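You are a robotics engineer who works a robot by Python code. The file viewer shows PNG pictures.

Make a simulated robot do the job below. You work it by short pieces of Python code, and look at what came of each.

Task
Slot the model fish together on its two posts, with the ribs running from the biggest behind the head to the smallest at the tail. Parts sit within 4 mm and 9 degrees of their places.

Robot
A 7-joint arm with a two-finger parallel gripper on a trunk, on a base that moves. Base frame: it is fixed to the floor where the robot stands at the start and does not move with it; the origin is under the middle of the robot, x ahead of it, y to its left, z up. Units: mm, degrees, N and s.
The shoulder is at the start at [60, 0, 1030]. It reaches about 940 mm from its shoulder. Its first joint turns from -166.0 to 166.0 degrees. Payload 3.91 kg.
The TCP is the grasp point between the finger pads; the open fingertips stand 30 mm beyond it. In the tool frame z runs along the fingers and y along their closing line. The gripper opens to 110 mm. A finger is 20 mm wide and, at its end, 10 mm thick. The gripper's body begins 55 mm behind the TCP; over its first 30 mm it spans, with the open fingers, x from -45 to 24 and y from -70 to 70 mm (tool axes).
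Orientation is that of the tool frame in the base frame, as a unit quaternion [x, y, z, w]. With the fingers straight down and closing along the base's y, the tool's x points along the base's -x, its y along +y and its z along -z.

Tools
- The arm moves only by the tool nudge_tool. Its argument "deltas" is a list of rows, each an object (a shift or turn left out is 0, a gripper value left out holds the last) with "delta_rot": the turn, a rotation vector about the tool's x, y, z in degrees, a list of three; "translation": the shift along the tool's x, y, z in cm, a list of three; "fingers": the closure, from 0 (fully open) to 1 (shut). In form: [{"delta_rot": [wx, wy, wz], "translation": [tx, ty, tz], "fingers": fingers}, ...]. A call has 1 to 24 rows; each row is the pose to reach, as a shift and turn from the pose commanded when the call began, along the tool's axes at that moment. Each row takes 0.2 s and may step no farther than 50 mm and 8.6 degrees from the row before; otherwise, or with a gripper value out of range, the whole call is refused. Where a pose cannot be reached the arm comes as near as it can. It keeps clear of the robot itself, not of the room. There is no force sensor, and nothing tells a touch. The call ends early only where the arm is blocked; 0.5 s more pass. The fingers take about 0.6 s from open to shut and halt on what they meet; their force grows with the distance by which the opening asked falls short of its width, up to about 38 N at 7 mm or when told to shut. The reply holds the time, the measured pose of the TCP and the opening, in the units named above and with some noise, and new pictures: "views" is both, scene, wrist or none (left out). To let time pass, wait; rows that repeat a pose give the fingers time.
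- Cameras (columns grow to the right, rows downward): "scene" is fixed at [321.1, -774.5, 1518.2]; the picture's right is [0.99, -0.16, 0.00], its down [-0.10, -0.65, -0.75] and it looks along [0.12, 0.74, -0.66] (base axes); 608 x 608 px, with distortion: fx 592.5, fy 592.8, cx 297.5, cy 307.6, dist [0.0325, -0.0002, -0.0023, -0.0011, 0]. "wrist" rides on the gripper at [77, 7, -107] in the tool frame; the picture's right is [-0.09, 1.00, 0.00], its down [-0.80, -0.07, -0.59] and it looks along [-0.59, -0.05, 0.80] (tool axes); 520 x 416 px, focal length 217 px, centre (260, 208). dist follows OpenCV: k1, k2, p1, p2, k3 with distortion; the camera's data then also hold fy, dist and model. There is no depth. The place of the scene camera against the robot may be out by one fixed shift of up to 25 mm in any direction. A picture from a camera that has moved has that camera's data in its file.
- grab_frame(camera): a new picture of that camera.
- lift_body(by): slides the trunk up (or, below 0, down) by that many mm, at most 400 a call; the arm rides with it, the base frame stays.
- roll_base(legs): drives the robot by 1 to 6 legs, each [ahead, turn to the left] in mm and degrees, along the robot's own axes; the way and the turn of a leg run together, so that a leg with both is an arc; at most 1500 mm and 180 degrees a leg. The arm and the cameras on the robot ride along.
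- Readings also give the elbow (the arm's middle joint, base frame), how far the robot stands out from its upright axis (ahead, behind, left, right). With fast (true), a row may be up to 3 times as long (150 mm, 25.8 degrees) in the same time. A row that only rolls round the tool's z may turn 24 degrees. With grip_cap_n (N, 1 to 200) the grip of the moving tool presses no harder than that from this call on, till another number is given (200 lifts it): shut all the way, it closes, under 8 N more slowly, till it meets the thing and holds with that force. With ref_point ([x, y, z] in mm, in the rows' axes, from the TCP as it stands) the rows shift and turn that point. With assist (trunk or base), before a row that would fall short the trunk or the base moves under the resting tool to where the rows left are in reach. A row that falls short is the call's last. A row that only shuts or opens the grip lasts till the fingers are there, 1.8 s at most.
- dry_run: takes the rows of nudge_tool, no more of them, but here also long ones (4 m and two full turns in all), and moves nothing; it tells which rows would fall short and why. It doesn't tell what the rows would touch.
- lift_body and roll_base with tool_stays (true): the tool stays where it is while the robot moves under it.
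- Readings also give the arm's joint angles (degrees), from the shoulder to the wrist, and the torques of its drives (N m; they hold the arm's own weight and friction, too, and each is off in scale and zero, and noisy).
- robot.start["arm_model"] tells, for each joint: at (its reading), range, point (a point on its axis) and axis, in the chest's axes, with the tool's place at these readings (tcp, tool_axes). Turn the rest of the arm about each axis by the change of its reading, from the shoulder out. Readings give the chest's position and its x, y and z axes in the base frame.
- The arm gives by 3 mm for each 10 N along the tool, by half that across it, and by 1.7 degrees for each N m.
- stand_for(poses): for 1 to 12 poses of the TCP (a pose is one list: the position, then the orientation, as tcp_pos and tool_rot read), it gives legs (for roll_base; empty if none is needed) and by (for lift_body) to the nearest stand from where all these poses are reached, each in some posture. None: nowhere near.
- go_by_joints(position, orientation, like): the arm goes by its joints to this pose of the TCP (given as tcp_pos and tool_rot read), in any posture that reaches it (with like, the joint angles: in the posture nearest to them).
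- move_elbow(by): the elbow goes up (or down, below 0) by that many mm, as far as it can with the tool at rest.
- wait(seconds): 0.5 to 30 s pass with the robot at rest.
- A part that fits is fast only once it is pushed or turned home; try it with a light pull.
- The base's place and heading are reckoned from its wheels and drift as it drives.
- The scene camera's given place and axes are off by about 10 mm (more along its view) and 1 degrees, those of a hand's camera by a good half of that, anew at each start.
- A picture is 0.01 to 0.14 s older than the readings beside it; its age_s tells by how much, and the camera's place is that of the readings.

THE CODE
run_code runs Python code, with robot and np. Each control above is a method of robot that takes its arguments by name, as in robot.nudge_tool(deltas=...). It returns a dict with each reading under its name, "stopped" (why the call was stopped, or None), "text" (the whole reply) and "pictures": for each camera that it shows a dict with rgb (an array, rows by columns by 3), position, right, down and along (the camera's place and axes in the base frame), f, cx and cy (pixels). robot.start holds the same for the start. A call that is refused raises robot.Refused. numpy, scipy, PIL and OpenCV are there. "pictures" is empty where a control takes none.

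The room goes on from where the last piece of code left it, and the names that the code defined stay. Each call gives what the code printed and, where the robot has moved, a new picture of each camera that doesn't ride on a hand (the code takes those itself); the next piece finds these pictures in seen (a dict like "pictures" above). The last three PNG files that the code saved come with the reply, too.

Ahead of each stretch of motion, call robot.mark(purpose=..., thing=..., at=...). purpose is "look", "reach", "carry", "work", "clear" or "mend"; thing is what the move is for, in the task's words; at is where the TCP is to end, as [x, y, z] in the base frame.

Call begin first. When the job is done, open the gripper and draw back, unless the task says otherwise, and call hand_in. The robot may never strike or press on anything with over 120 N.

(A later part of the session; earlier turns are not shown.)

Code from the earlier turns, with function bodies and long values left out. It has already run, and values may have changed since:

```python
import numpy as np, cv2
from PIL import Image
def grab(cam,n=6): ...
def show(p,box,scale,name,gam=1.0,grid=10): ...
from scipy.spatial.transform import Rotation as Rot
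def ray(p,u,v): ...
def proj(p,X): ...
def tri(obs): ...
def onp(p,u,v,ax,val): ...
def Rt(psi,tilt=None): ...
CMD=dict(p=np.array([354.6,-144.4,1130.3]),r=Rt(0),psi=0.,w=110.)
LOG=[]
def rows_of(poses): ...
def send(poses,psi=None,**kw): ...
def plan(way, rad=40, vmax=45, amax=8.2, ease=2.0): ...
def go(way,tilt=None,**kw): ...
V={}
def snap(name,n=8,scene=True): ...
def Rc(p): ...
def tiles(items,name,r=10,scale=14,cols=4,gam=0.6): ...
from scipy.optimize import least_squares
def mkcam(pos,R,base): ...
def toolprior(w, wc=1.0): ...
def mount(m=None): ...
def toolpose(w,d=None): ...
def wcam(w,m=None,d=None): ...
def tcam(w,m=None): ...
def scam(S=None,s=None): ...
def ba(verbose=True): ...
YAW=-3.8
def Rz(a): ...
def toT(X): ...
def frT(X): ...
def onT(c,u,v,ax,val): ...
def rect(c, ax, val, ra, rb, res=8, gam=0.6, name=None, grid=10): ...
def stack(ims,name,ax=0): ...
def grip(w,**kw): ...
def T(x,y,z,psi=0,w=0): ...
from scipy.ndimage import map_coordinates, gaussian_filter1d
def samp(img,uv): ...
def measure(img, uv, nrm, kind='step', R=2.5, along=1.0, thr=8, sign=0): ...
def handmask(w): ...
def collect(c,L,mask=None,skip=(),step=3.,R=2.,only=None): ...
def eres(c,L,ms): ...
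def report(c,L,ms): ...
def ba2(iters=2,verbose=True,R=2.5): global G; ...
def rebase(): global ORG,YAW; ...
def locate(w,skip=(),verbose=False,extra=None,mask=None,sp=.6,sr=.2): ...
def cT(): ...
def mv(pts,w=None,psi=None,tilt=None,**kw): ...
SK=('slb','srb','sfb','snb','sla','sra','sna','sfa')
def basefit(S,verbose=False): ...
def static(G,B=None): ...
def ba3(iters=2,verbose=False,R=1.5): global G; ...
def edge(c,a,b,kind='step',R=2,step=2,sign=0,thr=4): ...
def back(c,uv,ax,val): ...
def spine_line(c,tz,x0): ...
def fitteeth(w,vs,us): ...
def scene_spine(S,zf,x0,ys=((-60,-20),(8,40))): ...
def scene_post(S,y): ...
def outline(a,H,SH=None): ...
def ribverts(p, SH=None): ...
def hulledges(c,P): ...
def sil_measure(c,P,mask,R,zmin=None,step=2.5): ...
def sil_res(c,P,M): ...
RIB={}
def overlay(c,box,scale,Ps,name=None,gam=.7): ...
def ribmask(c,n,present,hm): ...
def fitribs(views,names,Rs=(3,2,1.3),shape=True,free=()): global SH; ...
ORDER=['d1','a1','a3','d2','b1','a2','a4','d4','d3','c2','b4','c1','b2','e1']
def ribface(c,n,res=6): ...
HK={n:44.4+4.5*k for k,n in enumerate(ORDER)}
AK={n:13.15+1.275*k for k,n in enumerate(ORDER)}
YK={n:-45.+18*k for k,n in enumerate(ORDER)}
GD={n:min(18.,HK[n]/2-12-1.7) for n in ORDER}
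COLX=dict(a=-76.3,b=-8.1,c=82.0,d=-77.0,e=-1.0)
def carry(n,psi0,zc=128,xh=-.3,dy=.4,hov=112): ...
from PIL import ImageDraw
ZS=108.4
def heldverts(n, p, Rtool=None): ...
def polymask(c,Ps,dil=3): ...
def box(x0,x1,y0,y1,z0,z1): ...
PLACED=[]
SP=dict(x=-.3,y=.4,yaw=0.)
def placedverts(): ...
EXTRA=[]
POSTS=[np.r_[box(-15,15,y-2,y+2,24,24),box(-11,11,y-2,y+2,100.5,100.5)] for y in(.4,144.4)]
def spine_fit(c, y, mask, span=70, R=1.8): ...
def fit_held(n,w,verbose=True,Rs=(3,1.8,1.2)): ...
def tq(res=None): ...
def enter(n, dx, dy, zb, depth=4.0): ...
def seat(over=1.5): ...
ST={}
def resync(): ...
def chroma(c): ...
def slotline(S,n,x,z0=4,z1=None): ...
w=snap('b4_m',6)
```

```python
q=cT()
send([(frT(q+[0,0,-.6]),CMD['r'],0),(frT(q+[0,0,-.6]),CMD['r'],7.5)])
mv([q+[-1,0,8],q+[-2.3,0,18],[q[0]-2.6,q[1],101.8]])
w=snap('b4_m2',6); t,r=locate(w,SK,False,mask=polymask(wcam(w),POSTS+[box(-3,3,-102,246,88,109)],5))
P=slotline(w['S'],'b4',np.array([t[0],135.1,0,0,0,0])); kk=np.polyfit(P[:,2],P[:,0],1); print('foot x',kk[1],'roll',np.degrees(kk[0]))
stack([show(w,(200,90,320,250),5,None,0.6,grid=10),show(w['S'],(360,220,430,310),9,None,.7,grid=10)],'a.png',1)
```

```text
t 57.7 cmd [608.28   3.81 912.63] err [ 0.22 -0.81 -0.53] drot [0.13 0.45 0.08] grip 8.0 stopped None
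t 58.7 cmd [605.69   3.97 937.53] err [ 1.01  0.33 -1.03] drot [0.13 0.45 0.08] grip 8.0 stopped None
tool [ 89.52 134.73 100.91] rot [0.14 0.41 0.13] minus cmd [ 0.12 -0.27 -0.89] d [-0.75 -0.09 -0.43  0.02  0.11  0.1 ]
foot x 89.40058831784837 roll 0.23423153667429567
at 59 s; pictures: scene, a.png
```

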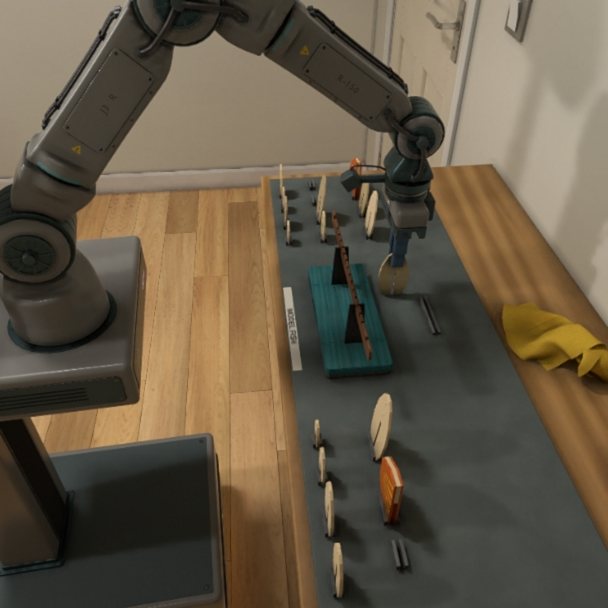

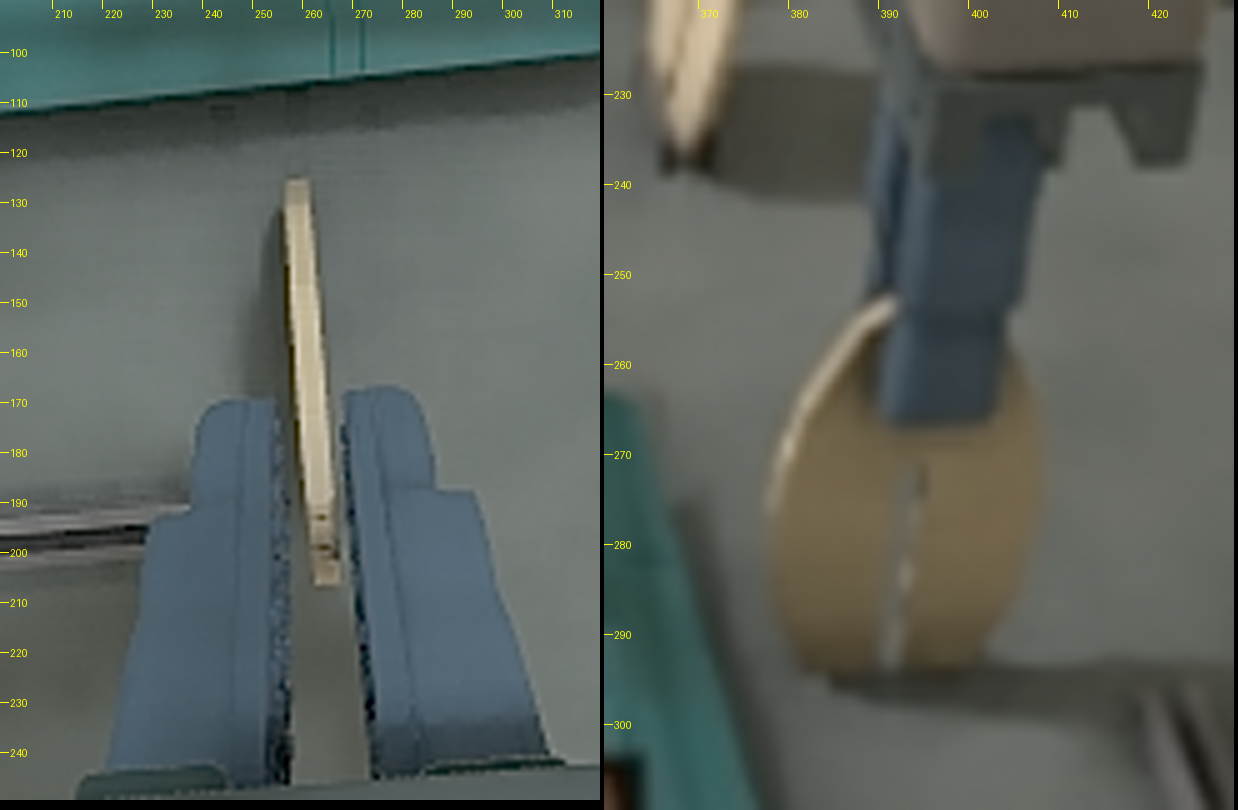

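```python
def ontool(w,u,v,ax,val): return onp(tcam(w),u,v,ax,val)
for k,(a,b) in(('b4_m',(241.6,282.3)),('b4_m2',(238.2,286.4))): print(k,V[k]['grip'],ontool(V[k],a,183,0,10),ontool(V[k],b,181,0,10))
print(ontool(V['b4_m2'],228.5,194,0,10),ontool(V['b4_m2'],294,189,0,10))
CMD['r']=Rot.from_rotvec([.1,.38,.05],degrees=True)*CMD['r']; CMD['p']=CMD['p']+[0,0,-.7]
q=cT()
send([(frT(q+[0,0,.4]),Rt(YAW),None),(frT(q+[0,0,.4]),Rt(YAW),0)])
n='b4'; L=HK[n]-GD[n]+30
robot.mark(purpose='carry',thing='rib 11 of 14 (from the smallest)',at=frT([0,135,153]).tolist())
def approach(n,way,xh,y,hov=111.5,z0=136,rad=None):
    # flowing path that ends in a straight, slowing descent, so that the arm has settled at the stop
    L=HK[n]-GD[n]+30
    Q=plan(way+[T(xh,y,L+z0+8,0),T(xh,y,L+hov+9,0)],rad=rad,ease=1.5)
    Q=np.r_[Q,[T(xh,y,L+hov+4,0),T(xh,y,L+hov+1.2,0),T(xh,y,L+hov,0)]]
    for i in range(0,len(Q),24):
        res=send([(q[:3],Rt(q[3]),q[4]) for q in Q[i:i+24]],psi=Q[i:i+24][-1][3])
        if res['stopped']: print(res['text']); break
    print(len(Q),'rows')
approach(n,[T(q[0],q[1],L+144,0)],-.7,135.4,rad=[70,18])
w=snap('b4_h2'); t,r=locate(w,SK,True)
```

```text
b4_m 3.3 [ 10.   -12.25  12.01] [10.   12.51 10.24]
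b4_m2 8.0 [ 10.   -14.38  12.36] [10.   14.92  9.83]
[ 10.   -19.18   0.55] [10.   18.08  0.11]
t 59.4 cmd [605.69   3.97 937.23] err [ 0.51  0.33 -0.83] drot [ 0.11 -0.    0.08] grip 2.9 stopped None
t 61.7 cmd [ 515.78    9.9  1048.63] err [-0.18 -0.3   0.97] drot [ 0.11 -0.    0.08] grip 2.8 stopped None
10 rows
pl-30 -0.07/0.13(64)  pl-10 0.01/0.16(59)  pl10 -0.15/0.14(48)  pl30 0.05/0.24(31)  far -0.05/0.22(49)  y1 0.04/0.19(20)  y0 0.11/0.09(13)  lx0 0.00/0.21(56)  lx1 0.04/0.19(54)  ly0 -0.10/0.04(3)  ly1 -0.07/0.10(3)  mxa 0.30/0.17(31)  mxb 0.10/0.24(43)  mx1 -0.18/0.19(7)
tool [ -1.05 135.82 213.19] rot [ 0.04 -0.04  0.13] minus cmd [-0.35  0.42  0.29] d [-0.09  0.21 -0.17 -0.09 -0.04  0.06]
at 62 s; pictures: scene
```

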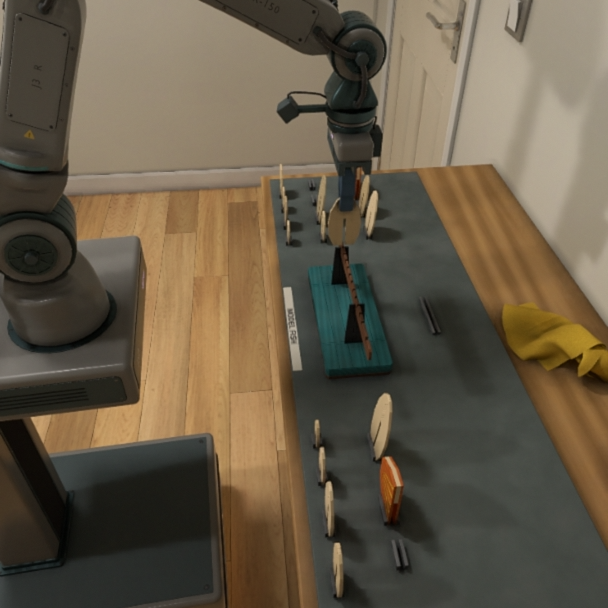

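```python
def measure_rib(n,w,Lz=None,pic='fit.png'):
    cw=wcam(w);cs=scam(w['S']); p,r=toolpose(w); t=toT(p); rv=(r*Rt(YAW).inv()).as_rotvec(degrees=True); L=(HK[n]-GD[n]+30) if Lz is None else Lz
    b=t+Rot.from_rotvec(rv,degrees=True).apply([0,0,-L]); x=np.r_[b,rv[1],rv[0],rv[2]]; x00=x.copy()
    pv=placedverts(); mw=np.zeros((416,520),bool); mw[165:]=True
    for R in(4,2,1.2):
        Mw=sil_measure(cw,heldverts(n,x),mw,R,step=.8); end=np.abs(Mw[:,6])>.7
        def f(k):
            e=sil_res(cw,heldverts(n,np.r_[k,x[2:]]),Mw); return np.r_[np.where(end,1,.3)*e/np.sqrt(1+(e/.8)**2),.01*(k-x00[:2])]
        x[:2]=least_squares(f,x[:2]).x
    P=heldverts(n,x)
    # the foot's height and the slot's line in the scene picture
    ch=chroma(cs); zs=[]
    for s in(-1,1):
        uv=edge(ch,x[:3]+[s*5,-2,0],x[:3]+[s*.55*AK[n],-2,0],R=2,step=1)
        if len(uv): zs+=list(back(cs,uv,1,x[1]-2)[:,2])
    Ps=slotline(w['S'],n,x,z0=8); xs=np.median(Ps[:,0]-np.radians(rv[1])*(Ps[:,2]-x[2])) if len(Ps) else np.nan
    fing=[box(t[0]-11,t[0]+11,t[1]-13,t[1]+13,t[2]-31,t[2]+60)]
    fw=spine_fit(cw,t[1],polymask(cw,pv+[P]+POSTS,5)|handmask(w),span=90); fs=spine_fit(cs,t[1],polymask(cs,pv+[P]+fing,3),span=130)
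    sw=np.nanmean([a[0] for a in fw]); ss=np.nanmean([a[0] for a in fs])
    print('rib wrist x %.2f y %.2f (n=%d) z %.2f | scene foot z %.2f slot x %.2f'%(x[0],x[1],end.sum(),x[2],np.median(zs) if zs else np.nan,xs),Ps[:,0] if len(Ps) else '')
    print('spine wrist',np.round(fw,2).tolist(),'scene',np.round(fs,2).tolist(),'=> dx wrist %.2f scene %.2f dy %.2f'%(sw-x[0],ss-xs,YK[n]+SP['y']-x[1]))
    if pic:
        u=proj(cs,frT(P)); x0,y0=(u.min(0)-[8,6]).astype(int); x1,y1=(u.max(0)+[8,22]).astype(int)
        A=overlay(cs,np.array([x0,y0,x1,y1]),7,[P],gam=.6); B=overlay(cw,np.array([220,105,305,215]),5.5,[P],gam=.6)
        ya=int(t[1])-65; I=rect(cw,2,ZS,(ya,ya+130),(-14,10),7,.6); d=ImageDraw.Draw(I)
        for yk in YK.values():
            for s in(-2.25,2.25): X=(yk+SP['y']+s-ya)*7; d.line([X,25,X,(10-SP['x']-2)*7],fill=(255,0,0))
        O=Image.new('RGB',(920,max(A.size[1],B.size[1])+I.size[1]+5)); O.paste(A,(0,0));O.paste(B,(440,0));O.paste(I,(0,O.size[1]-I.size[1])); O.save(pic)
    return dict(x=x,dxw=sw-x[0],dxs=ss-xs,dy=YK[n]+SP['y']-x[1],sw=sw,ss=ss,t=t,zs=np.median(zs) if zs else np.nan)
SP['x']=-.7
m=measure_rib('b4',V['b4_h'],pic=None)
m=measure_rib('b4',V['b4_h2'])
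```

```text
rib wrist x 3.80 y 135.65 (n=3) z 113.02 | scene foot z 113.71 slot x nan 
spine wrist [[-0.62, 0.05, 40.0], [-0.81, -0.01, 42.0]] scene [[-1.01, -0.0, 17.0], [-0.21, -0.2, 12.0]] => dx wrist -4.51 scene nan dy -0.25
rib wrist x -0.67 y 135.96 (n=3) z 111.79 | scene foot z 112.16 slot x -0.36 [-0.03 -0.18 -0.26 -0.33 -0.41 -0.53 -0.63 -0.62 -0.5  -0.39 -0.35 -0.37 -0.43]
spine wrist [[-0.76, 0.12, 41.0], [-1.04, 0.04, 43.0]] scene [[-1.1, -0.02, 16.0], [-0.44, -0.09, 12.0]] => dx wrist -0.23 scene -0.41 dy -0.56
at 62 s; pictures: fit.png
```

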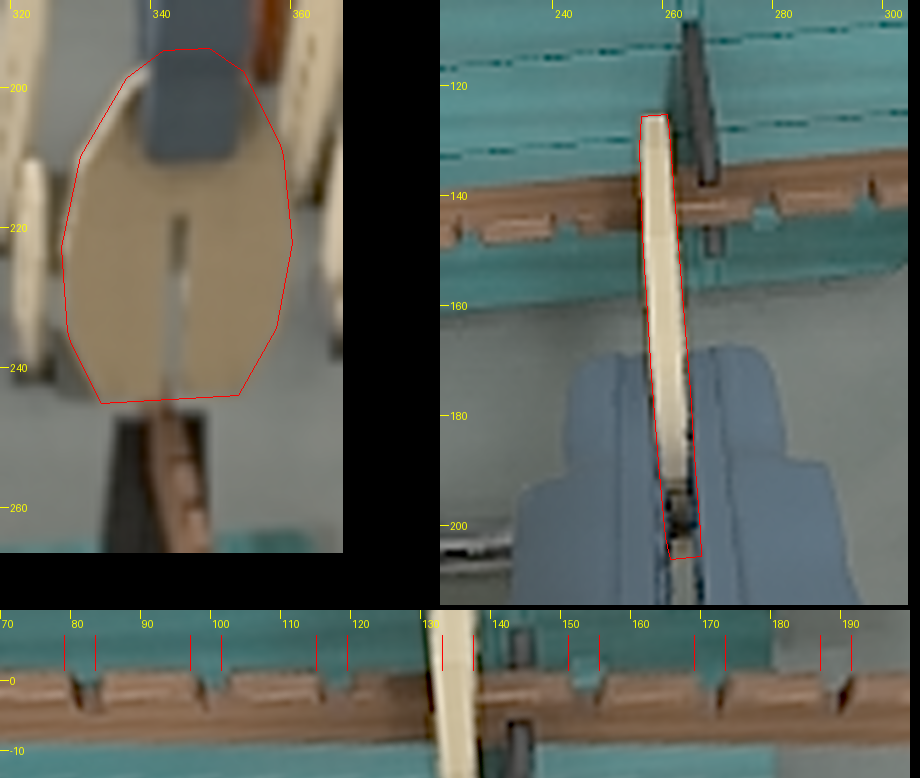

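```python
_measure=measure; SIGN=[0]
def measure(img,uv,nrm,kind='step',R=2.5,along=1.0,thr=8,sign=0): return _measure(img,uv,nrm,kind,R,along,thr,sign or SIGN[0])
_sil=sil_measure
def sil_measure(c,P,mask,R,zmin=None,step=2.5,sign=None):
    SIGN[0]=(-1 if 'dist' not in c else 0) if sign is None else sign
    try: return _sil(c,P,mask,R,zmin,step)
    finally: SIGN[0]=0
def enter(n,dx,dy,zb,depth=10.):
    robot.mark(purpose='work',thing='rib %d of 14 (from the smallest)'%(ORDER.index(n)+1),at=frT([0,YK[n],96.4+HK[n]/2-GD[n]+30]).tolist())
    q=cT()+[dx,dy,0]; t0=tq(); gap=zb-ZS; ST.update(q=q,zb=zb,t0=t0,n=n)
    res=mv([q+[0,0,-gap*.4],q+[0,0,-gap-1],q+[0,0,-gap-5],q+[0,0,-gap-depth]])
    d=tq()-t0; ez=res['tcp_pos'][2]-CMD['p'][2]; print('torque change',d)
    return d[1]<1.8 and d[3]<1.1 and ez<2.8
ok=enter('b4',-.3,-.55,112.)
w=snap('b4_e',6); locate(w,SK,sp=1.5); m=measure_rib('b4',w); print(ok)
```

```text
t 63.0 cmd [ 515.45    9.37 1035.03] err [-0.15  0.33  0.67] drot [ 0.23 -0.01  0.08] grip 2.8 stopped None
torque change [-0.51 -0.31  0.13 -0.12 -0.1  -0.05  0.07]
tool [ -1.68 135.7  198.96] rot [ 0.13 -0.06  0.12] minus cmd [-0.68  0.85 -0.34] d [-0.19  0.56 -0.45 -0.01 -0.05  0.05]
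rib wrist x -1.30 y 135.99 (n=3) z 97.56 | scene foot z 97.92 slot x -0.77 [-0.36 -0.13 -0.28 -0.5  -0.77 -1.02 -1.11 -1.02 -0.9  -0.81 -0.8  -0.85 -0.89]
spine wrist [[-1.08, 0.19, 44.0], [-1.43, 0.29, 42.0]] scene [[-1.31, 0.05, 15.0], [-0.55, -0.11, 11.0]] => dx wrist 0.04 scene -0.16 dy -0.59
True
at 63 s; pictures: scene, fit.png
```

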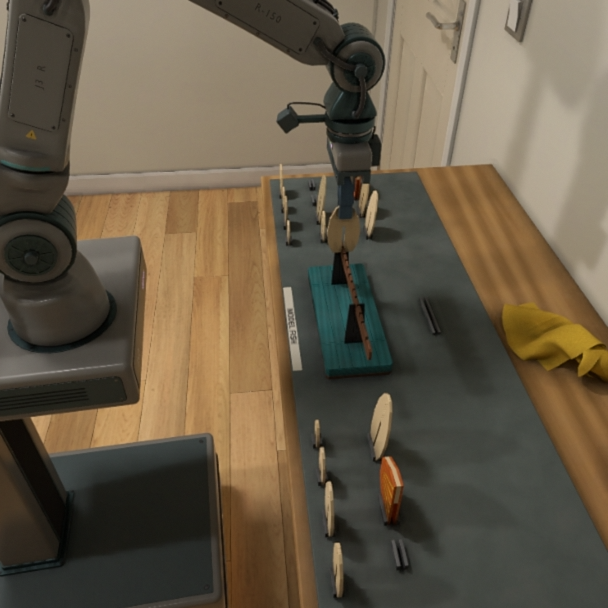

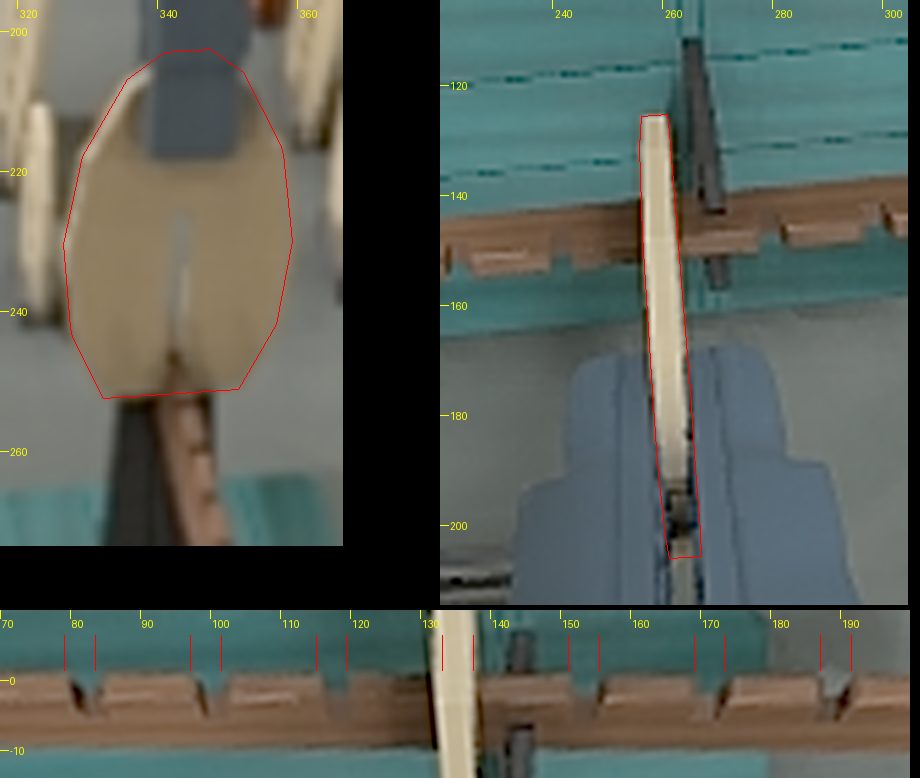

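```python
ST['q']=ST['q']+[0,-.4,0]
seat(over=2)
w=snap('b4_s2',6); locate(w,SK,sp=1.5,sr=.25,mask=polymask(wcam(w),POSTS+[box(-3,3,-102,246,88,109)],5)); print('expected tool z',96.4+HK['b4']/2-GD['b4']+30)
stack([show(w,(200,110,320,230),5,None,0.6,grid=10),show(w['S'],(310,190,380,300),6,None,.7,grid=10)],'a.png',1)
```

```text
t 64.3 cmd [515.43   8.97 986.33] err [-2.03 -0.47  0.77] drot [ 0.23 -0.12  0.08] grip 2.8 stopped None
torque change [-0.76 -0.19  0.06  1.23 -0.16 -0.02  0.08]
tool [ -2.05 134.59 150.88] rot [ 0.07 -0.24  0.13] minus cmd [-1.05  0.14  0.28] d [-0.08  0.38 -0.14 -0.08 -0.18  0.1 ]
expected tool z 153.10000000000002
at 64 s; pictures: scene, a.png
```

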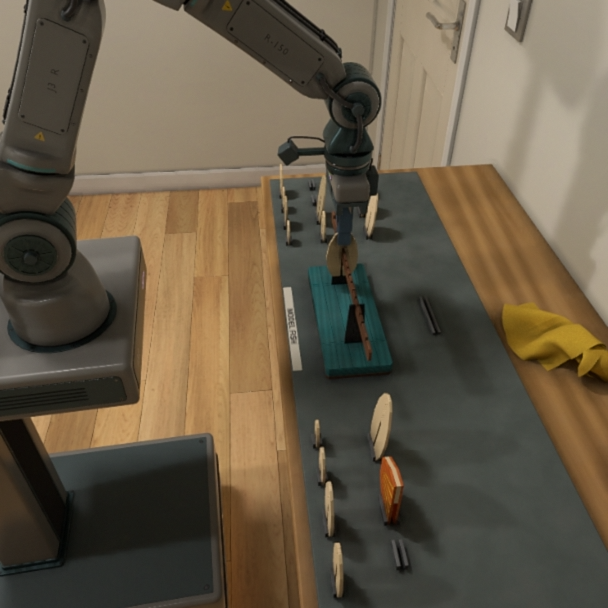

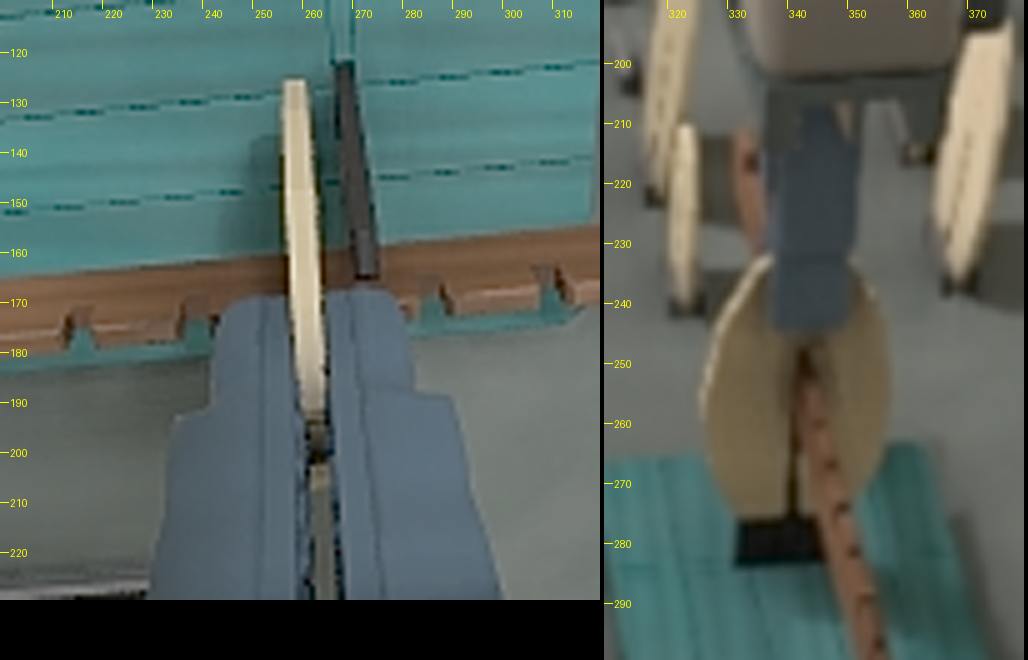

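```python
cw=wcam(V['b4_s2']); print(spine_fit(cw,135,handmask(w)|polymask(cw,POSTS,5)))
stack([rect(wcam(V[k]),0,-3.3,(40,250),(80,120),6,.6,grid=5) for k in('b4_s2','b4_e')]+[rect(wcam(V['w4']),0,139,(40,250),(-10,30),6,.6,grid=5)],'a.png')
for p,r,res in LOG[-3:]: print(toT(p),res['joint torques'])
```

```text
[(np.float64(-1.7276678605786286), np.float64(0.21052813599287978), 42), (np.float64(-1.7054673852593416), np.float64(0.060070848368418375), 36)]
[ -0.7 135.4 212.9] [0.5, -15.17, -0.37, -7.45, 0.1, -0.01, -0.02]
[ -1.   134.85 199.3 ] [-0.01, -15.48, -0.24, -7.57, 0.0, -0.06, 0.05]
[ -1.   134.45 150.6 ] [-0.26, -15.36, -0.31, -6.22, -0.06, -0.03, 0.06]
at 64 s; pictures: a.png
```

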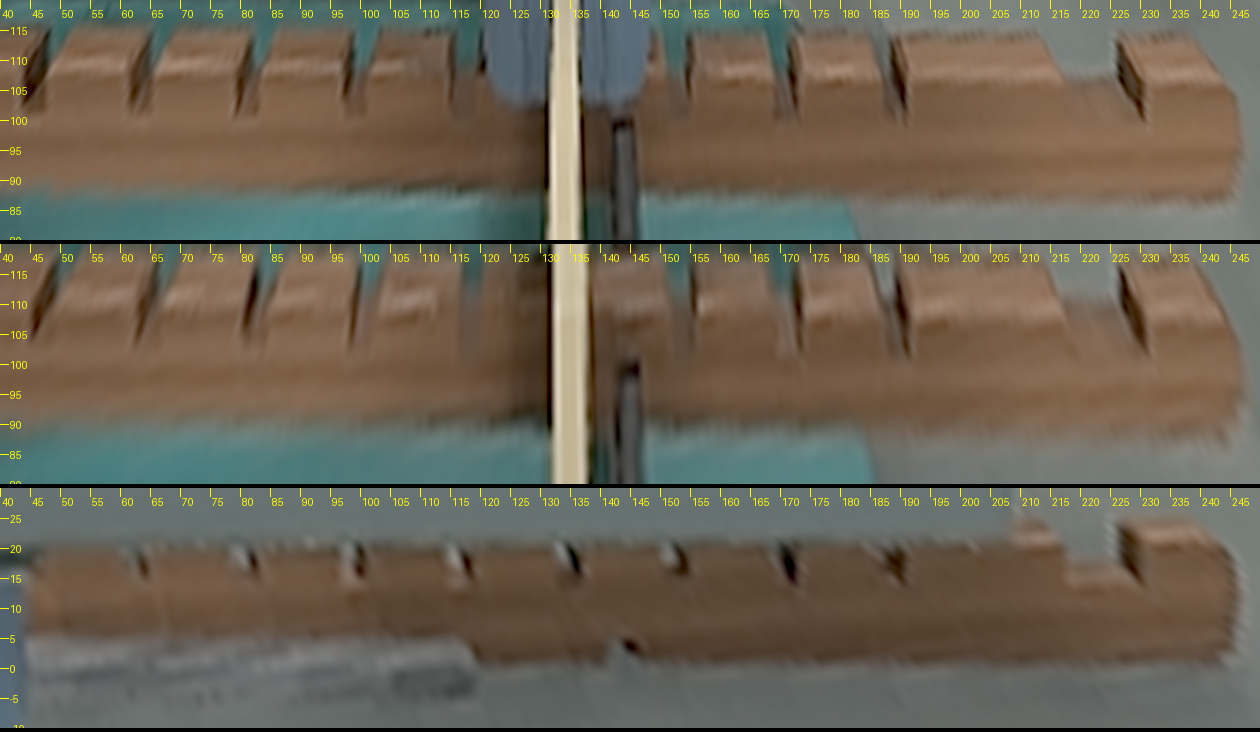

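```python
ZC=94.6   # height of a seated rib's half height
GD={n:min(18.,HK[n]/2+ZC-ZS-1.5) for n in ORDER}
def placedverts(): return [heldverts(k,np.array([SP['x'],YK[k]+SP['y'],ZC-HK[k]/2,0,0,0])) for k in PLACED]+list(EXTRA)
def plan2(way,rad,vmax=230,acc=420,aend=260,wmax=40.5,alat=330):
    P=[np.r_[CMD['p'],CMD['psi'],CMD['w']]]+[np.array(q,float) for q in way]; pts=[P[0]]
    for i in range(1,len(P)-1):
        a,b,c=P[i-1],P[i],P[i+1]; la=np.linalg.norm((b-a)[:3]);lc=np.linalg.norm((c-b)[:3]); r_=rad[i-1]
        ra,rc=r_ if hasattr(r_,'__len__') else (r_,r_)
        s=b+(a-b)*min(.62 if i>1 else .95,ra/max(la,1e-6)); e=b+(c-b)*min(.62 if i<len(P)-2 else .95,rc/max(lc,1e-6))
        if (s-pts[-1])[:3]@(b-a)[:3]<0: s=pts[-1]
        for t in np.linspace(0,1,40): pts.append((1-t)**2*s+2*t*(1-t)*b+t*t*e)
    pts.append(P[-1]); pts=np.array(pts); d=np.linalg.norm(np.diff(pts[:,:3],axis=0),axis=1); pts=pts[np.r_[True,d>1e-6]]
    s=np.r_[0,np.cumsum(np.linalg.norm(np.diff(pts[:,:3],axis=0),axis=1))]; S=np.linspace(0,s[-1],int(s[-1]/.5)+2); ds=S[1]
    Q=np.stack([np.interp(S,s,pts[:,k]) for k in range(5)],1)
    tg=gaussian_filter1d(np.gradient(Q[:,:3],ds,axis=0),6,axis=0,mode='nearest'); kap=np.linalg.norm(np.gradient(tg,ds,axis=0),axis=1)
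    v=np.minimum(vmax,np.minimum(np.sqrt(alat/(kap+1e-6)),wmax/(np.abs(np.gradient(Q[:,3],ds))+1e-6))); v[0]=v[-1]=0
    for i in range(1,len(v)): v[i]=min(v[i],np.sqrt(v[i-1]**2+2*acc*ds))
    for i in range(len(v)-2,-1,-1): v[i]=min(v[i],np.sqrt(v[i+1]**2+2*(aend if S[-1]-S[i]<25 else acc)*ds))
    tt=np.r_[0,np.cumsum(2*ds/(v[1:]+v[:-1]))]; n=int(np.ceil(tt[-1]/.2)); ti=np.arange(1,n+1)/n*tt[-1]
    return np.stack([np.interp(ti,tt,Q[:,k]) for k in range(5)],1)
def run(Q,pre=()):
    rows=list(pre)+[(q[:3],Rt(q[3]),q[4]) for q in Q]; psis=[CMD['psi']]*len(pre)+[q[3] for q in Q]
    k=int(np.ceil(len(rows)/24)); cuts=[0]+([len(rows)] if k==1 else [len(rows)-24*j for j in range(k-1,-1,-1)])
    for a,b in zip(cuts[:-1],cuts[1:]):
        res=send(rows[a:b],psi=psis[b-1])
        if res['stopped']: print(res['text']); resync(); raise RuntimeError('stopped')
    print(len(rows),'rows'); return res
def label(n): return 'rib %d of 14 (from the smallest)'%(ORDER.index(n)+1) if n in ORDER else n
def topz(): return max([ZS]+[P[:,2].max() for P in placedverts()])
def release(n,w=6.6):
    robot.mark(purpose='clear',thing=label(n),at=frT(cT()+[0,0,40]).tolist()); grip(w)
    if n in ORDER and n not in PLACED: PLACED.append(n)
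def fetch(n,wopen=None):
    g=np.array([COLX[n[0]],RIB[n][1],HK[n]-GD[n]+30]); psi=90*np.sign(g[1]); wo=wopen or (32 if RIB[n][2]>2 else 18)
    robot.mark(purpose='reach',thing=label(n),at=frT(g).tolist())
    q=cT(); zc=topz()+30+5; w0=CMD['w']; zt=zc+17; d=g[:2]-q[:2]; D=np.linalg.norm(d); zg=max(g[2]+GD[n]+45,155)
    way=[T(q[0],q[1],zc,0,w0),T(q[0],q[1],zt,0,w0),T(g[0],g[1],(zt if abs(g[1]-72)<300 else zt-10),psi*.93,wo),T(g[0],g[1],g[2]+GD[n]+8,psi,wo),T(*g,psi,wo)]
    run(plan2(way,[0,(16,40),(50,35),0]))
def bring(n,xh=None,hov=111.5):
    q=cT(); psi0=CMD['psi']-YAW; L=HK[n]-GD[n]+30; xh=SP['x']+BIAS[0] if xh is None else xh; y=YK[n]+SP['y']+BIAS[1]
    robot.mark(purpose='carry',thing=label(n),at=frT([0,y,ZC+HK[n]/2-GD[n]+30]).tolist())
    lo,hi=sorted((q[1],y)); over=[P[:,2].max() for P in placedverts() if lo-25<P[:,1].mean()<hi+25]; zt=max([ZS+12]+over)+16
    way=[T(q[0],q[1],L+14,psi0),T(q[0],q[1],L+zt,psi0*.72),T(xh,y,L+zt,0),T(xh,y,L+hov+3,0)]
    Q=plan2(way,[0,(30,50),(30,18)]); Q=np.r_[Q[:-1],[T(xh,y,L+hov+1.5,0),T(xh,y,L+hov,0)]]; run(Q)
def fishmask(w): return polymask(wcam(w),POSTS+[box(-3,3,-102,246,88,109)]+placedverts(),5)
def look(n,tag,pic='fit.png',**kw):
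    w=snap(n+tag,6); locate(w,SK,mask=fishmask(w),**kw); return measure_rib(n,w,pic=pic)
BIAS=[.3,-.4]
release('b4'); fetch('c2')
w=snap('c2_pre',4)
stack([show(w,(170,80,350,250),4,None,.7,grid=20),show(w['S'],(310,200,400,300),6,None,.6,grid=10)],'a.png',1)
```

```text
t 64.9 cmd [515.43   8.97 986.33] err [-1.13  0.83 -0.93] drot [ 0.11 -0.12  0.08] grip 7.6 stopped None
t 69.0 cmd [614.42 266.42 932.63] err [-0.42 -0.12 -0.33] drot [-0.16  0.17 -0.29] grip 32.0 stopped None
18 rows
at 69 s; pictures: scene, a.png
```

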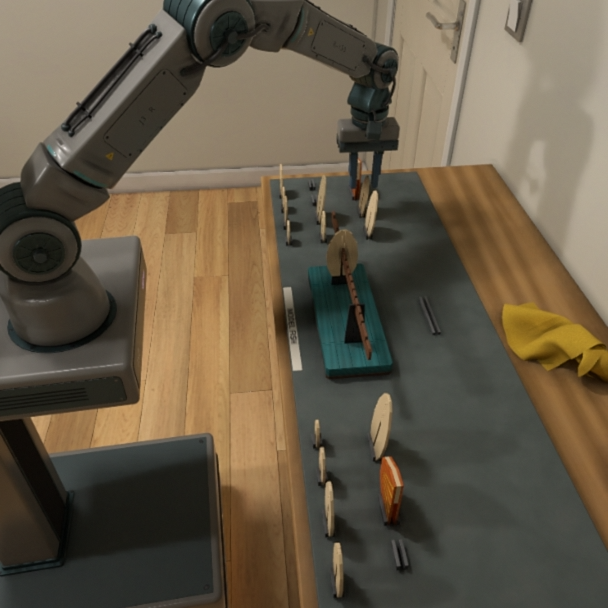

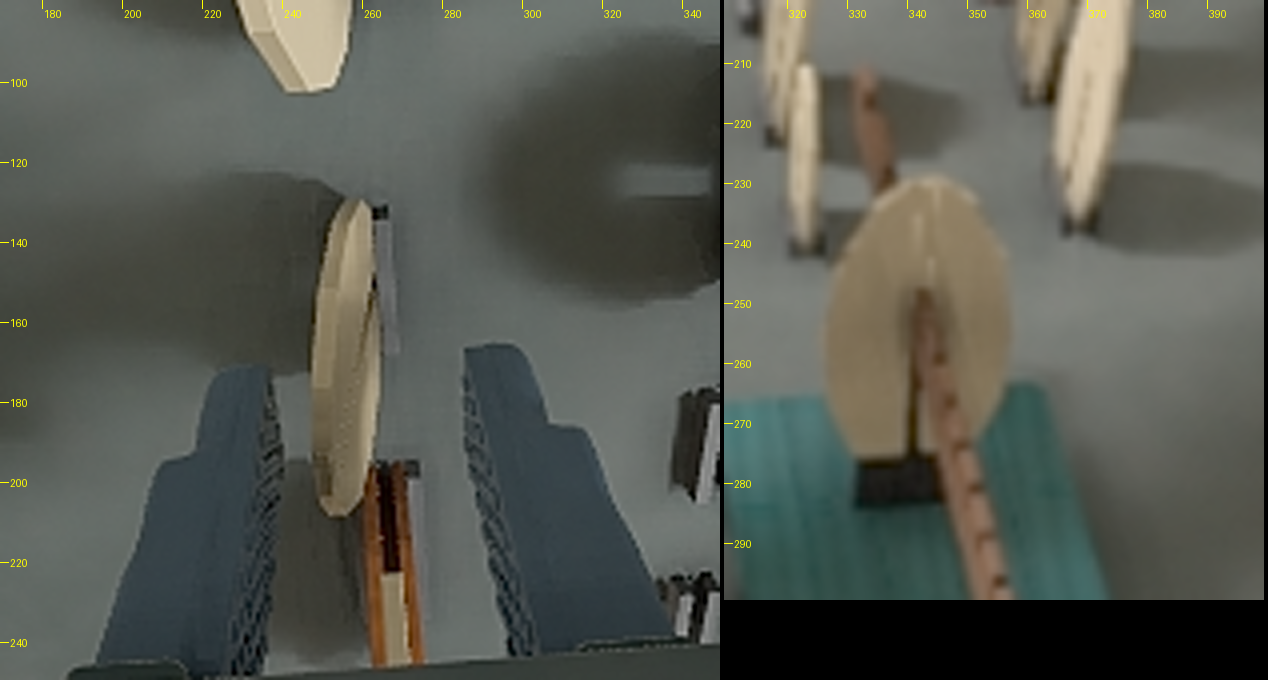

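```python
grip(0); bring('c2'); m=look('c2','_h')
```

```text
t 69.5 cmd [614.42 266.42 932.63] err [-0.32 -0.12 -0.53] drot [ 0.17  0.16 -0.21] grip 2.9 stopped None
t 73.6 cmd [ 514.95   -8.48 1044.13] err [ 0.05 -0.82  0.37] drot [ 0.11 -0.12 -0.03] grip 2.8 stopped None
19 rows
tool [ -0.09 117.24 208.16] rot [ 0.08 -0.09  0.05] minus cmd [ 0.31  0.24 -0.24] d [-0.12  0.45 -0.29 -0.05 -0.01  0.08]
rib wrist x 0.72 y 117.40 (n=3) z 111.26 | scene foot z 112.65 slot x 0.97 [1.05 0.97 0.96 0.93 0.85 0.79 0.76 0.77 0.85 0.92 1.02 1.03]
spine wrist [[-1.11, 0.17, 43.0], [-1.37, 0.18, 43.0]] scene [[-2.18, 0.77, 9.0], [-0.66, -0.19, 8.0]] => dx wrist -1.96 scene -2.39 dy -0.00
at 74 s; pictures: scene, fit.png
```

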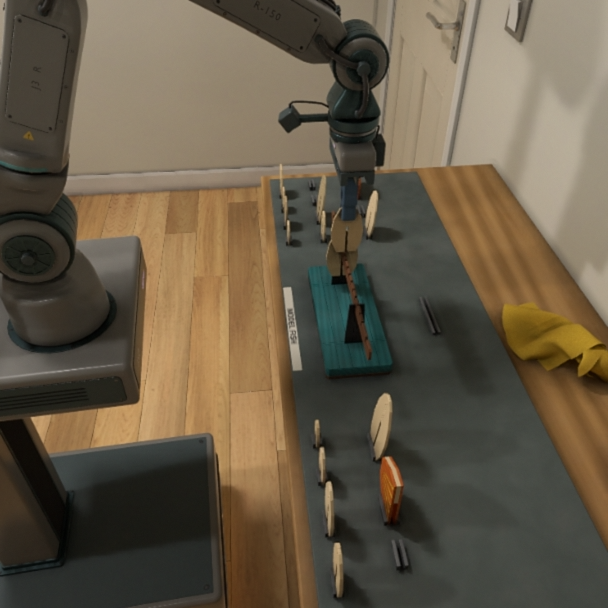

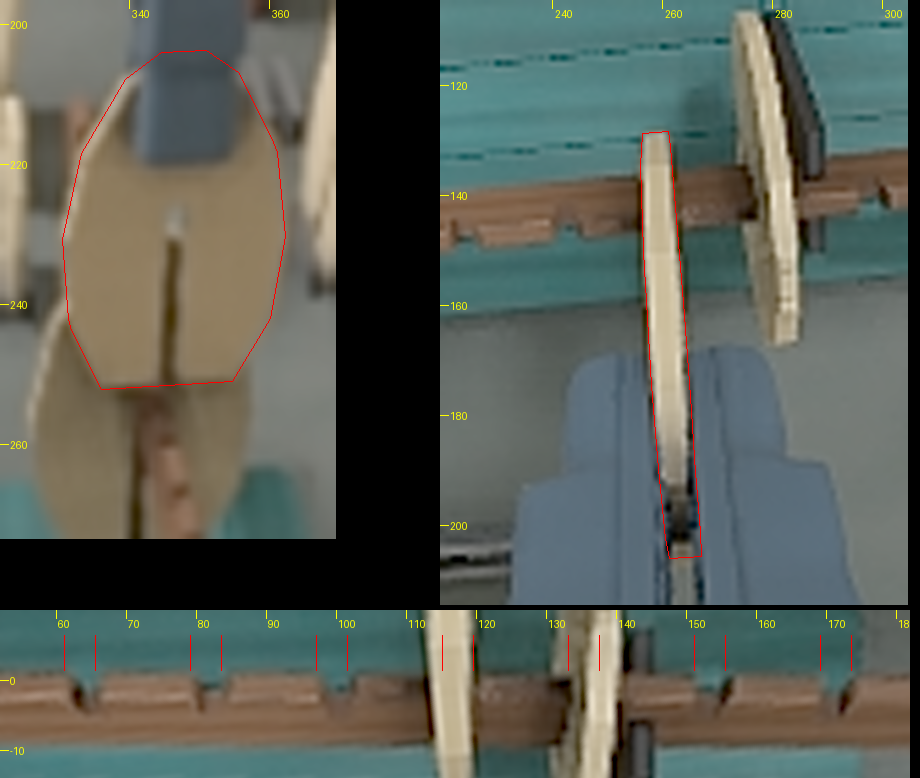

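```python
def seat(over=1.2,dx=0,dy=0):
    q=ST['q']+[dx,dy,0];n=ST['n']; z0=cT()[2]; z1=q[2]-(ST['zb']-(ZC-HK[n]/2)); k=max(1,int(np.ceil((z0-z1-6)/12)))
    zs=list(np.linspace(z0,z1+6,k+1)[1:])+[z1+1.5,z1-over]; t0=tq()
    mv([[q[0],q[1],z] for z in zs]); print('torque change',tq()-t0); ST['z1']=z1
def put(n,dx,dy,zb,depth=11.5,over=1.2,sdx=.3):
    t0=toT(toolpose(V[n+'_h'])[0]); c0=cT()
    ok=enter(n,dx,dy,zb,depth)
    w=snap(n+'_e',4); t,r=locate(w,SK,mask=fishmask(w),sp=1.5); m=measure_rib(n,w)
    lag=(t[2]-t0[2])-(cT()[2]-c0[2]); print('z lag',lag)
    if not ok or lag>1.5: print('NOT FREE'); return False
    seat(over,dx=sdx,dy=np.clip(m['dy'],-.5,.5)*.6)
    w=snap(n+'_s',5); t,r=locate(w,SK,sp=1.5,sr=.25,mask=fishmask(w)); print('foot z %.1f, seat %.1f'%(zb+t[2]-t0[2],ZC-HK[n]/2))
    stack([show(w,(190,90,340,230),4.5,None,0.6,grid=10),show(w['S'],(315,200,385,350),5,None,.7,grid=10)],'a.png',1)
    return True
SP['x']=-1.2
put('c2',-1.65,0,112.2)
```

```text
t 74.8 cmd [ 513.31   -8.38 1028.83] err [1.19 0.48 0.87] drot [ 0.11 -0.12 -0.03] grip 2.8 stopped None
torque change [ 0.71  0.69 -0.3   0.1  -0.01  0.03 -0.03]
tool [ -2.45 116.7  193.19] rot [ 0.05 -0.19  0.06] minus cmd [-0.4  -0.3   0.09] d [-0.96 -0.46 -0.32 -0.04 -0.12  0.03]
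rib wrist x -1.44 y 116.79 (n=3) z 96.29 | scene foot z 95.76 slot x -1.01 [-1.37 -1.11 -1.02 -0.93 -1.   -1.09 -1.11 -1.07 -1.1  -1.15 -1.2  -1.23]
spine wrist [[-1.44, 0.17, 42.0], [-1.67, 0.13, 44.0]] scene [[-1.67, 0.14, 10.0], [-1.69, 0.3, 9.0]] => dx wrist -0.11 scene -0.66 dy 0.61
z lag 0.3321350355777213
t 76.5 cmd [513.62  -8.1  982.88] err [-0.02  0.9   1.12] drot [ 0.11 -0.23  0.2 ] grip 2.8 stopped None
torque change [-0.46  0.53 -0.16  1.61 -0.07  0.11  0.05]
tool [ -2.81 117.46 147.9 ] rot [-0.01 -0.3   0.08] minus cmd [-1.06  0.16  0.75] d [-1.08 -0.03  0.08 -0.06 -0.15  0.02]
foot z 51.9, seat 52.1
at 77 s; pictures: scene, fit.png, a.png
```

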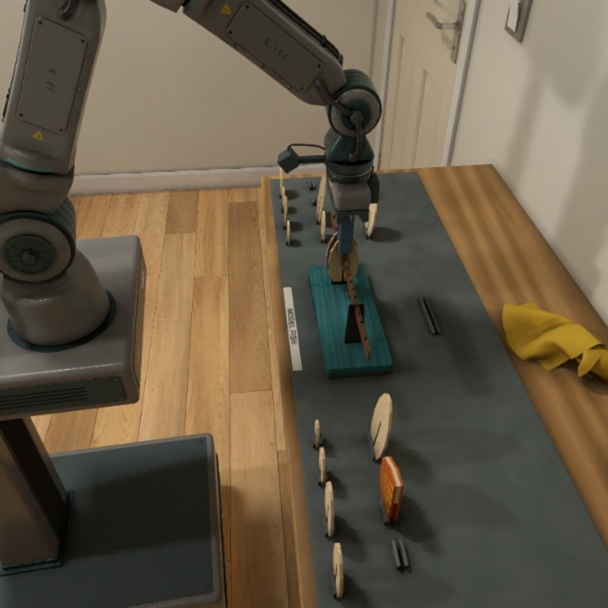

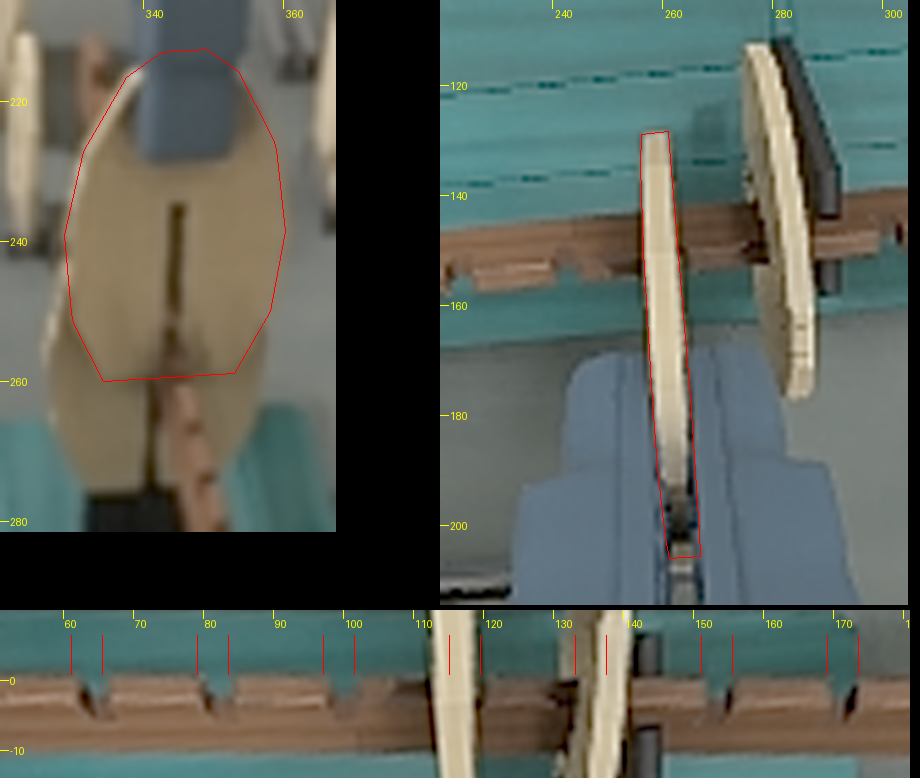

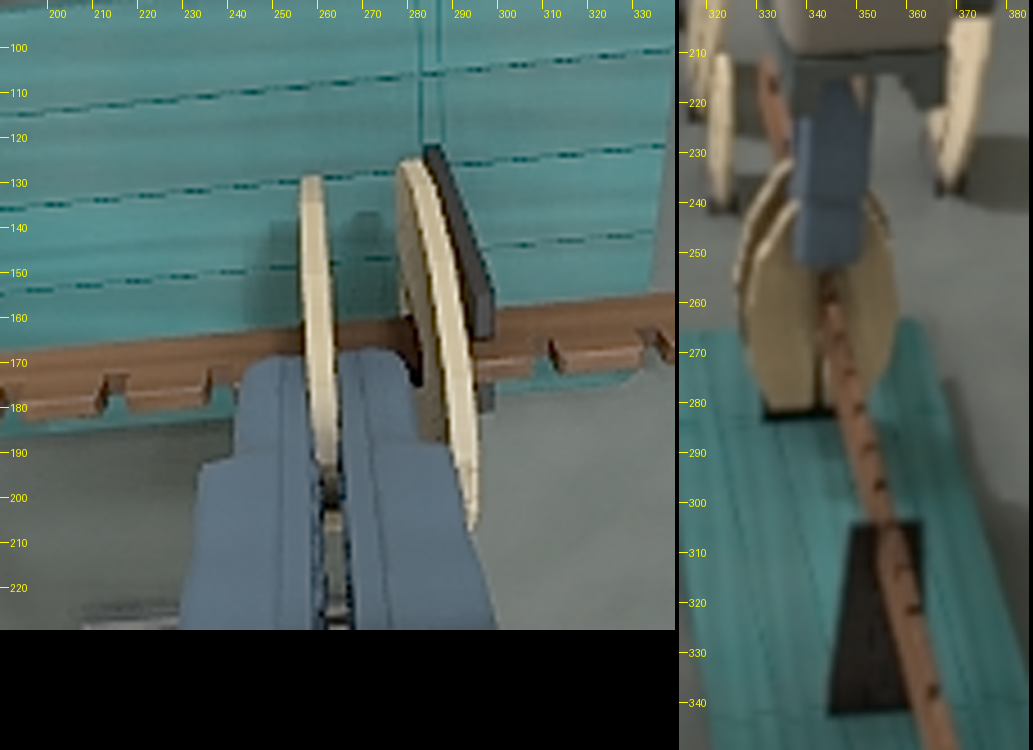

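```python
def shift(S1,S2,box):
    x0,y0,x1,y1=box; a=S1['rgb'][y0:y1,x0:x1].mean(2).astype(np.float32); b=S2['rgb'][y0:y1,x0:x1].mean(2).astype(np.float32)
    M=np.eye(2,3,dtype=np.float32); cv2.findTransformECC(a,b,M,cv2.MOTION_TRANSLATION,(3,100,1e-5),None,3); return M[:,2]
ref=V['b4_h']['S']
def watch(S): return 'tail end %s post1 top %s base corner %s head end %s'%(shift(ref,S,(364,344,376,364)),shift(ref,S,(344,298,354,316)),shift(ref,S,(318,360,345,385)),shift(ref,S,(328,206,338,222)))
for k in('b4_s','b4_h2','b4_e','b4_s2','c2_pre','c2_h','c2_e','c2_s'):
    try: print(k,watch(V[k]['S']))
    except Exception as e: print(k,'-')
```

```text
b4_s -
b4_h2 tail end [0.07 0.14] post1 top [ 0.08 -0.07] base corner [-0.01  0.02] head end [0.52 0.54]
b4_e -
b4_s2 tail end [0.16 0.14] post1 top [0.17 0.3 ] base corner [0.09 0.05] head end [2.56 2.94]
c2_pre -
c2_h -
c2_e -
c2_s -
at 77 s; pictures: none, as the robot has not moved
```

```python
def watch(S):
    o=[]
    for nm,b in(('tail end',(364,344,376,364)),('post1 top',(344,298,354,316)),('base near',(318,360,345,385)),('base far',(303,260,325,285)),('post2 foot',(327,278,336,288))):
        try: o.append('%s %s'%(nm,shift(ref,S,b)))
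        except Exception: o.append(nm+' -')
    return ' '.join(o)
for k in('b4_s','b4_h2','b4_e','b4_s2','c2_pre','c2_h','c2_e','c2_s'): print(k,watch(V[k]['S']))
for k in('b4_h','b4_h2','b4_e','b4_s2','c2_h','c2_e','c2_s'):
    w=V[k];cw=wcam(w); t=toT(toolpose(w)[0]); print(k,t,np.round(spine_fit(cw,50,handmask(w)|polymask(cw,POSTS,5),span=45),2).tolist())
```

```text
b4_s tail end [0.19 0.15] post1 top [ 0.09 -0.12] base near [-0.03  0.05] base far [0.02 0.01] post2 foot [ 0.01 -0.02]
b4_h2 tail end [0.07 0.14] post1 top [ 0.08 -0.07] base near [-0.01  0.02] base far [0.   0.02] post2 foot [ 0.01 -0.02]
b4_e tail end [0.14 0.  ] post1 top [-0.   -0.03] base near [-0.02  0.02] base far [0.06 0.55] post2 foot [ 0.02 -0.02]
b4_s2 tail end [0.16 0.14] post1 top [0.17 0.3 ] base near [0.09 0.05] base far [0.01 0.02] post2 foot [0.09 0.04]
c2_pre tail end - post1 top [0.45 1.93] base near [ 0.69 -0.27] base far [1.01 0.54] post2 foot [-0.    0.99]
c2_h tail end [-0.19 -0.92] post1 top [0.06 0.05] base near [ 0.   -0.04] base far [0.1  0.38] post2 foot [0.02 0.01]
c2_e tail end [-0.34 -0.56] post1 top [ 0.09 -0.02] base near [ 0.01 -0.07] base far [0.09 0.28] post2 foot [-0.01 -0.04]
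c2_s tail end [-0.75  0.41] post1 top [-0.13  0.37] base near [0.03 0.04] base far [0.09 0.84] post2 foot [-0.78  2.01]
b4_h [ -1.9  136.22 214.42] [[-0.54, 0.03, 15.0], [-0.83, 0.01, 19.0]]
b4_h2 [ -1.05 135.82 213.19] [[-0.64, 0.02, 15.0], [-0.9, 0.1, 18.0]]
b4_e [ -1.68 135.7  198.96] [[-0.82, 0.08, 18.0], [-1.02, 0.28, 20.0]]
b4_s2 [ -2.05 134.59 150.88] [[-1.5, 0.12, 24.0], [-1.43, 0.39, 24.0]]
c2_h [ -0.09 117.24 208.16] [[-0.91, 0.14, 20.0], [-1.14, 0.23, 19.0]]
c2_e [ -2.45 116.7  193.19] [[-1.26, 0.03, 20.0], [-1.51, -0.02, 21.0]]
c2_s [ -2.81 117.46 147.9 ] [[-2.05, 0.13, 24.0], [0.18, 0.15, 26.0]]
at 77 s; pictures: none, as the robot has not moved
```

```python
def next_rib(prev,n):
    release(prev); fetch(n); w=snap(n+'_pre',3)
    I=stack([show(w,(170,80,350,250),3.5,None,.7,grid=20),show(w['S'],(310,200,400,350),4,None,.6,grid=10)],'pre.png',1)
    # the rib must stand between the fingers before they close
    c=wcam(w); P=ribverts(RIB[n]); mw=np.zeros((416,520),bool); mw[163:]=True; M=sil_measure(c,P,mw,3,step=1.5); e=sil_res(c,P,M)
    print('outline check',len(M),np.median(np.abs(e)).round(2))
    if len(M)<15 or np.median(np.abs(e))>2.5: raise RuntimeError('rib not where expected')
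    grip(0); bring(n); return look(n,'_h')
BIAS=[.1,-.2]; SP['x']=-1.1
m=next_rib('c2','d3')
```

```text
t 77.2 cmd [513.62  -8.1  982.88] err [-1.12  0.1  -0.38] drot [ 0.11 -0.23  0.2 ] grip 7.6 stopped None
t 81.5 cmd [ 413.95 -402.86  928.13] err [-0.35  1.06  0.37] drot [0.08 0.08 0.03] grip 17.5 stopped None
19 rows
outline check 36 1.31
t 82.1 cmd [ 413.95 -402.86  928.13] err [-0.55  1.06  0.57] drot [0.08 0.08 0.03] grip 3.1 stopped None
t 86.4 cmd [ 513.26  -26.21 1039.63] err [-0.76  0.91 -1.23] drot [ 0.12  0.23 -0.03] grip 3.0 stopped None
20 rows
tool [ -1.73  99.35 203.06] rot [0.1  0.14 0.02] minus cmd [-0.73  0.15 -0.84] d [-0.09 -0.53 -0.02 -0.02  0.03  0.03]
rib wrist x -2.04 y 99.54 (n=3) z 110.66 | scene foot z 110.37 slot x -1.58 [-1.36 -1.38 -1.42 -1.53 -1.62 -1.65 -1.6  -1.51 -1.43 -1.43 -1.58]
spine wrist [[-1.13, 0.12, 33.0], [-1.41, 0.21, 35.0]] scene [[-1.77, 0.31, 9.0], [-1.17, 0.1, 8.0]] => dx wrist 0.77 scene 0.11 dy -0.14
at 86 s; pictures: scene, pre.png, fit.png
```

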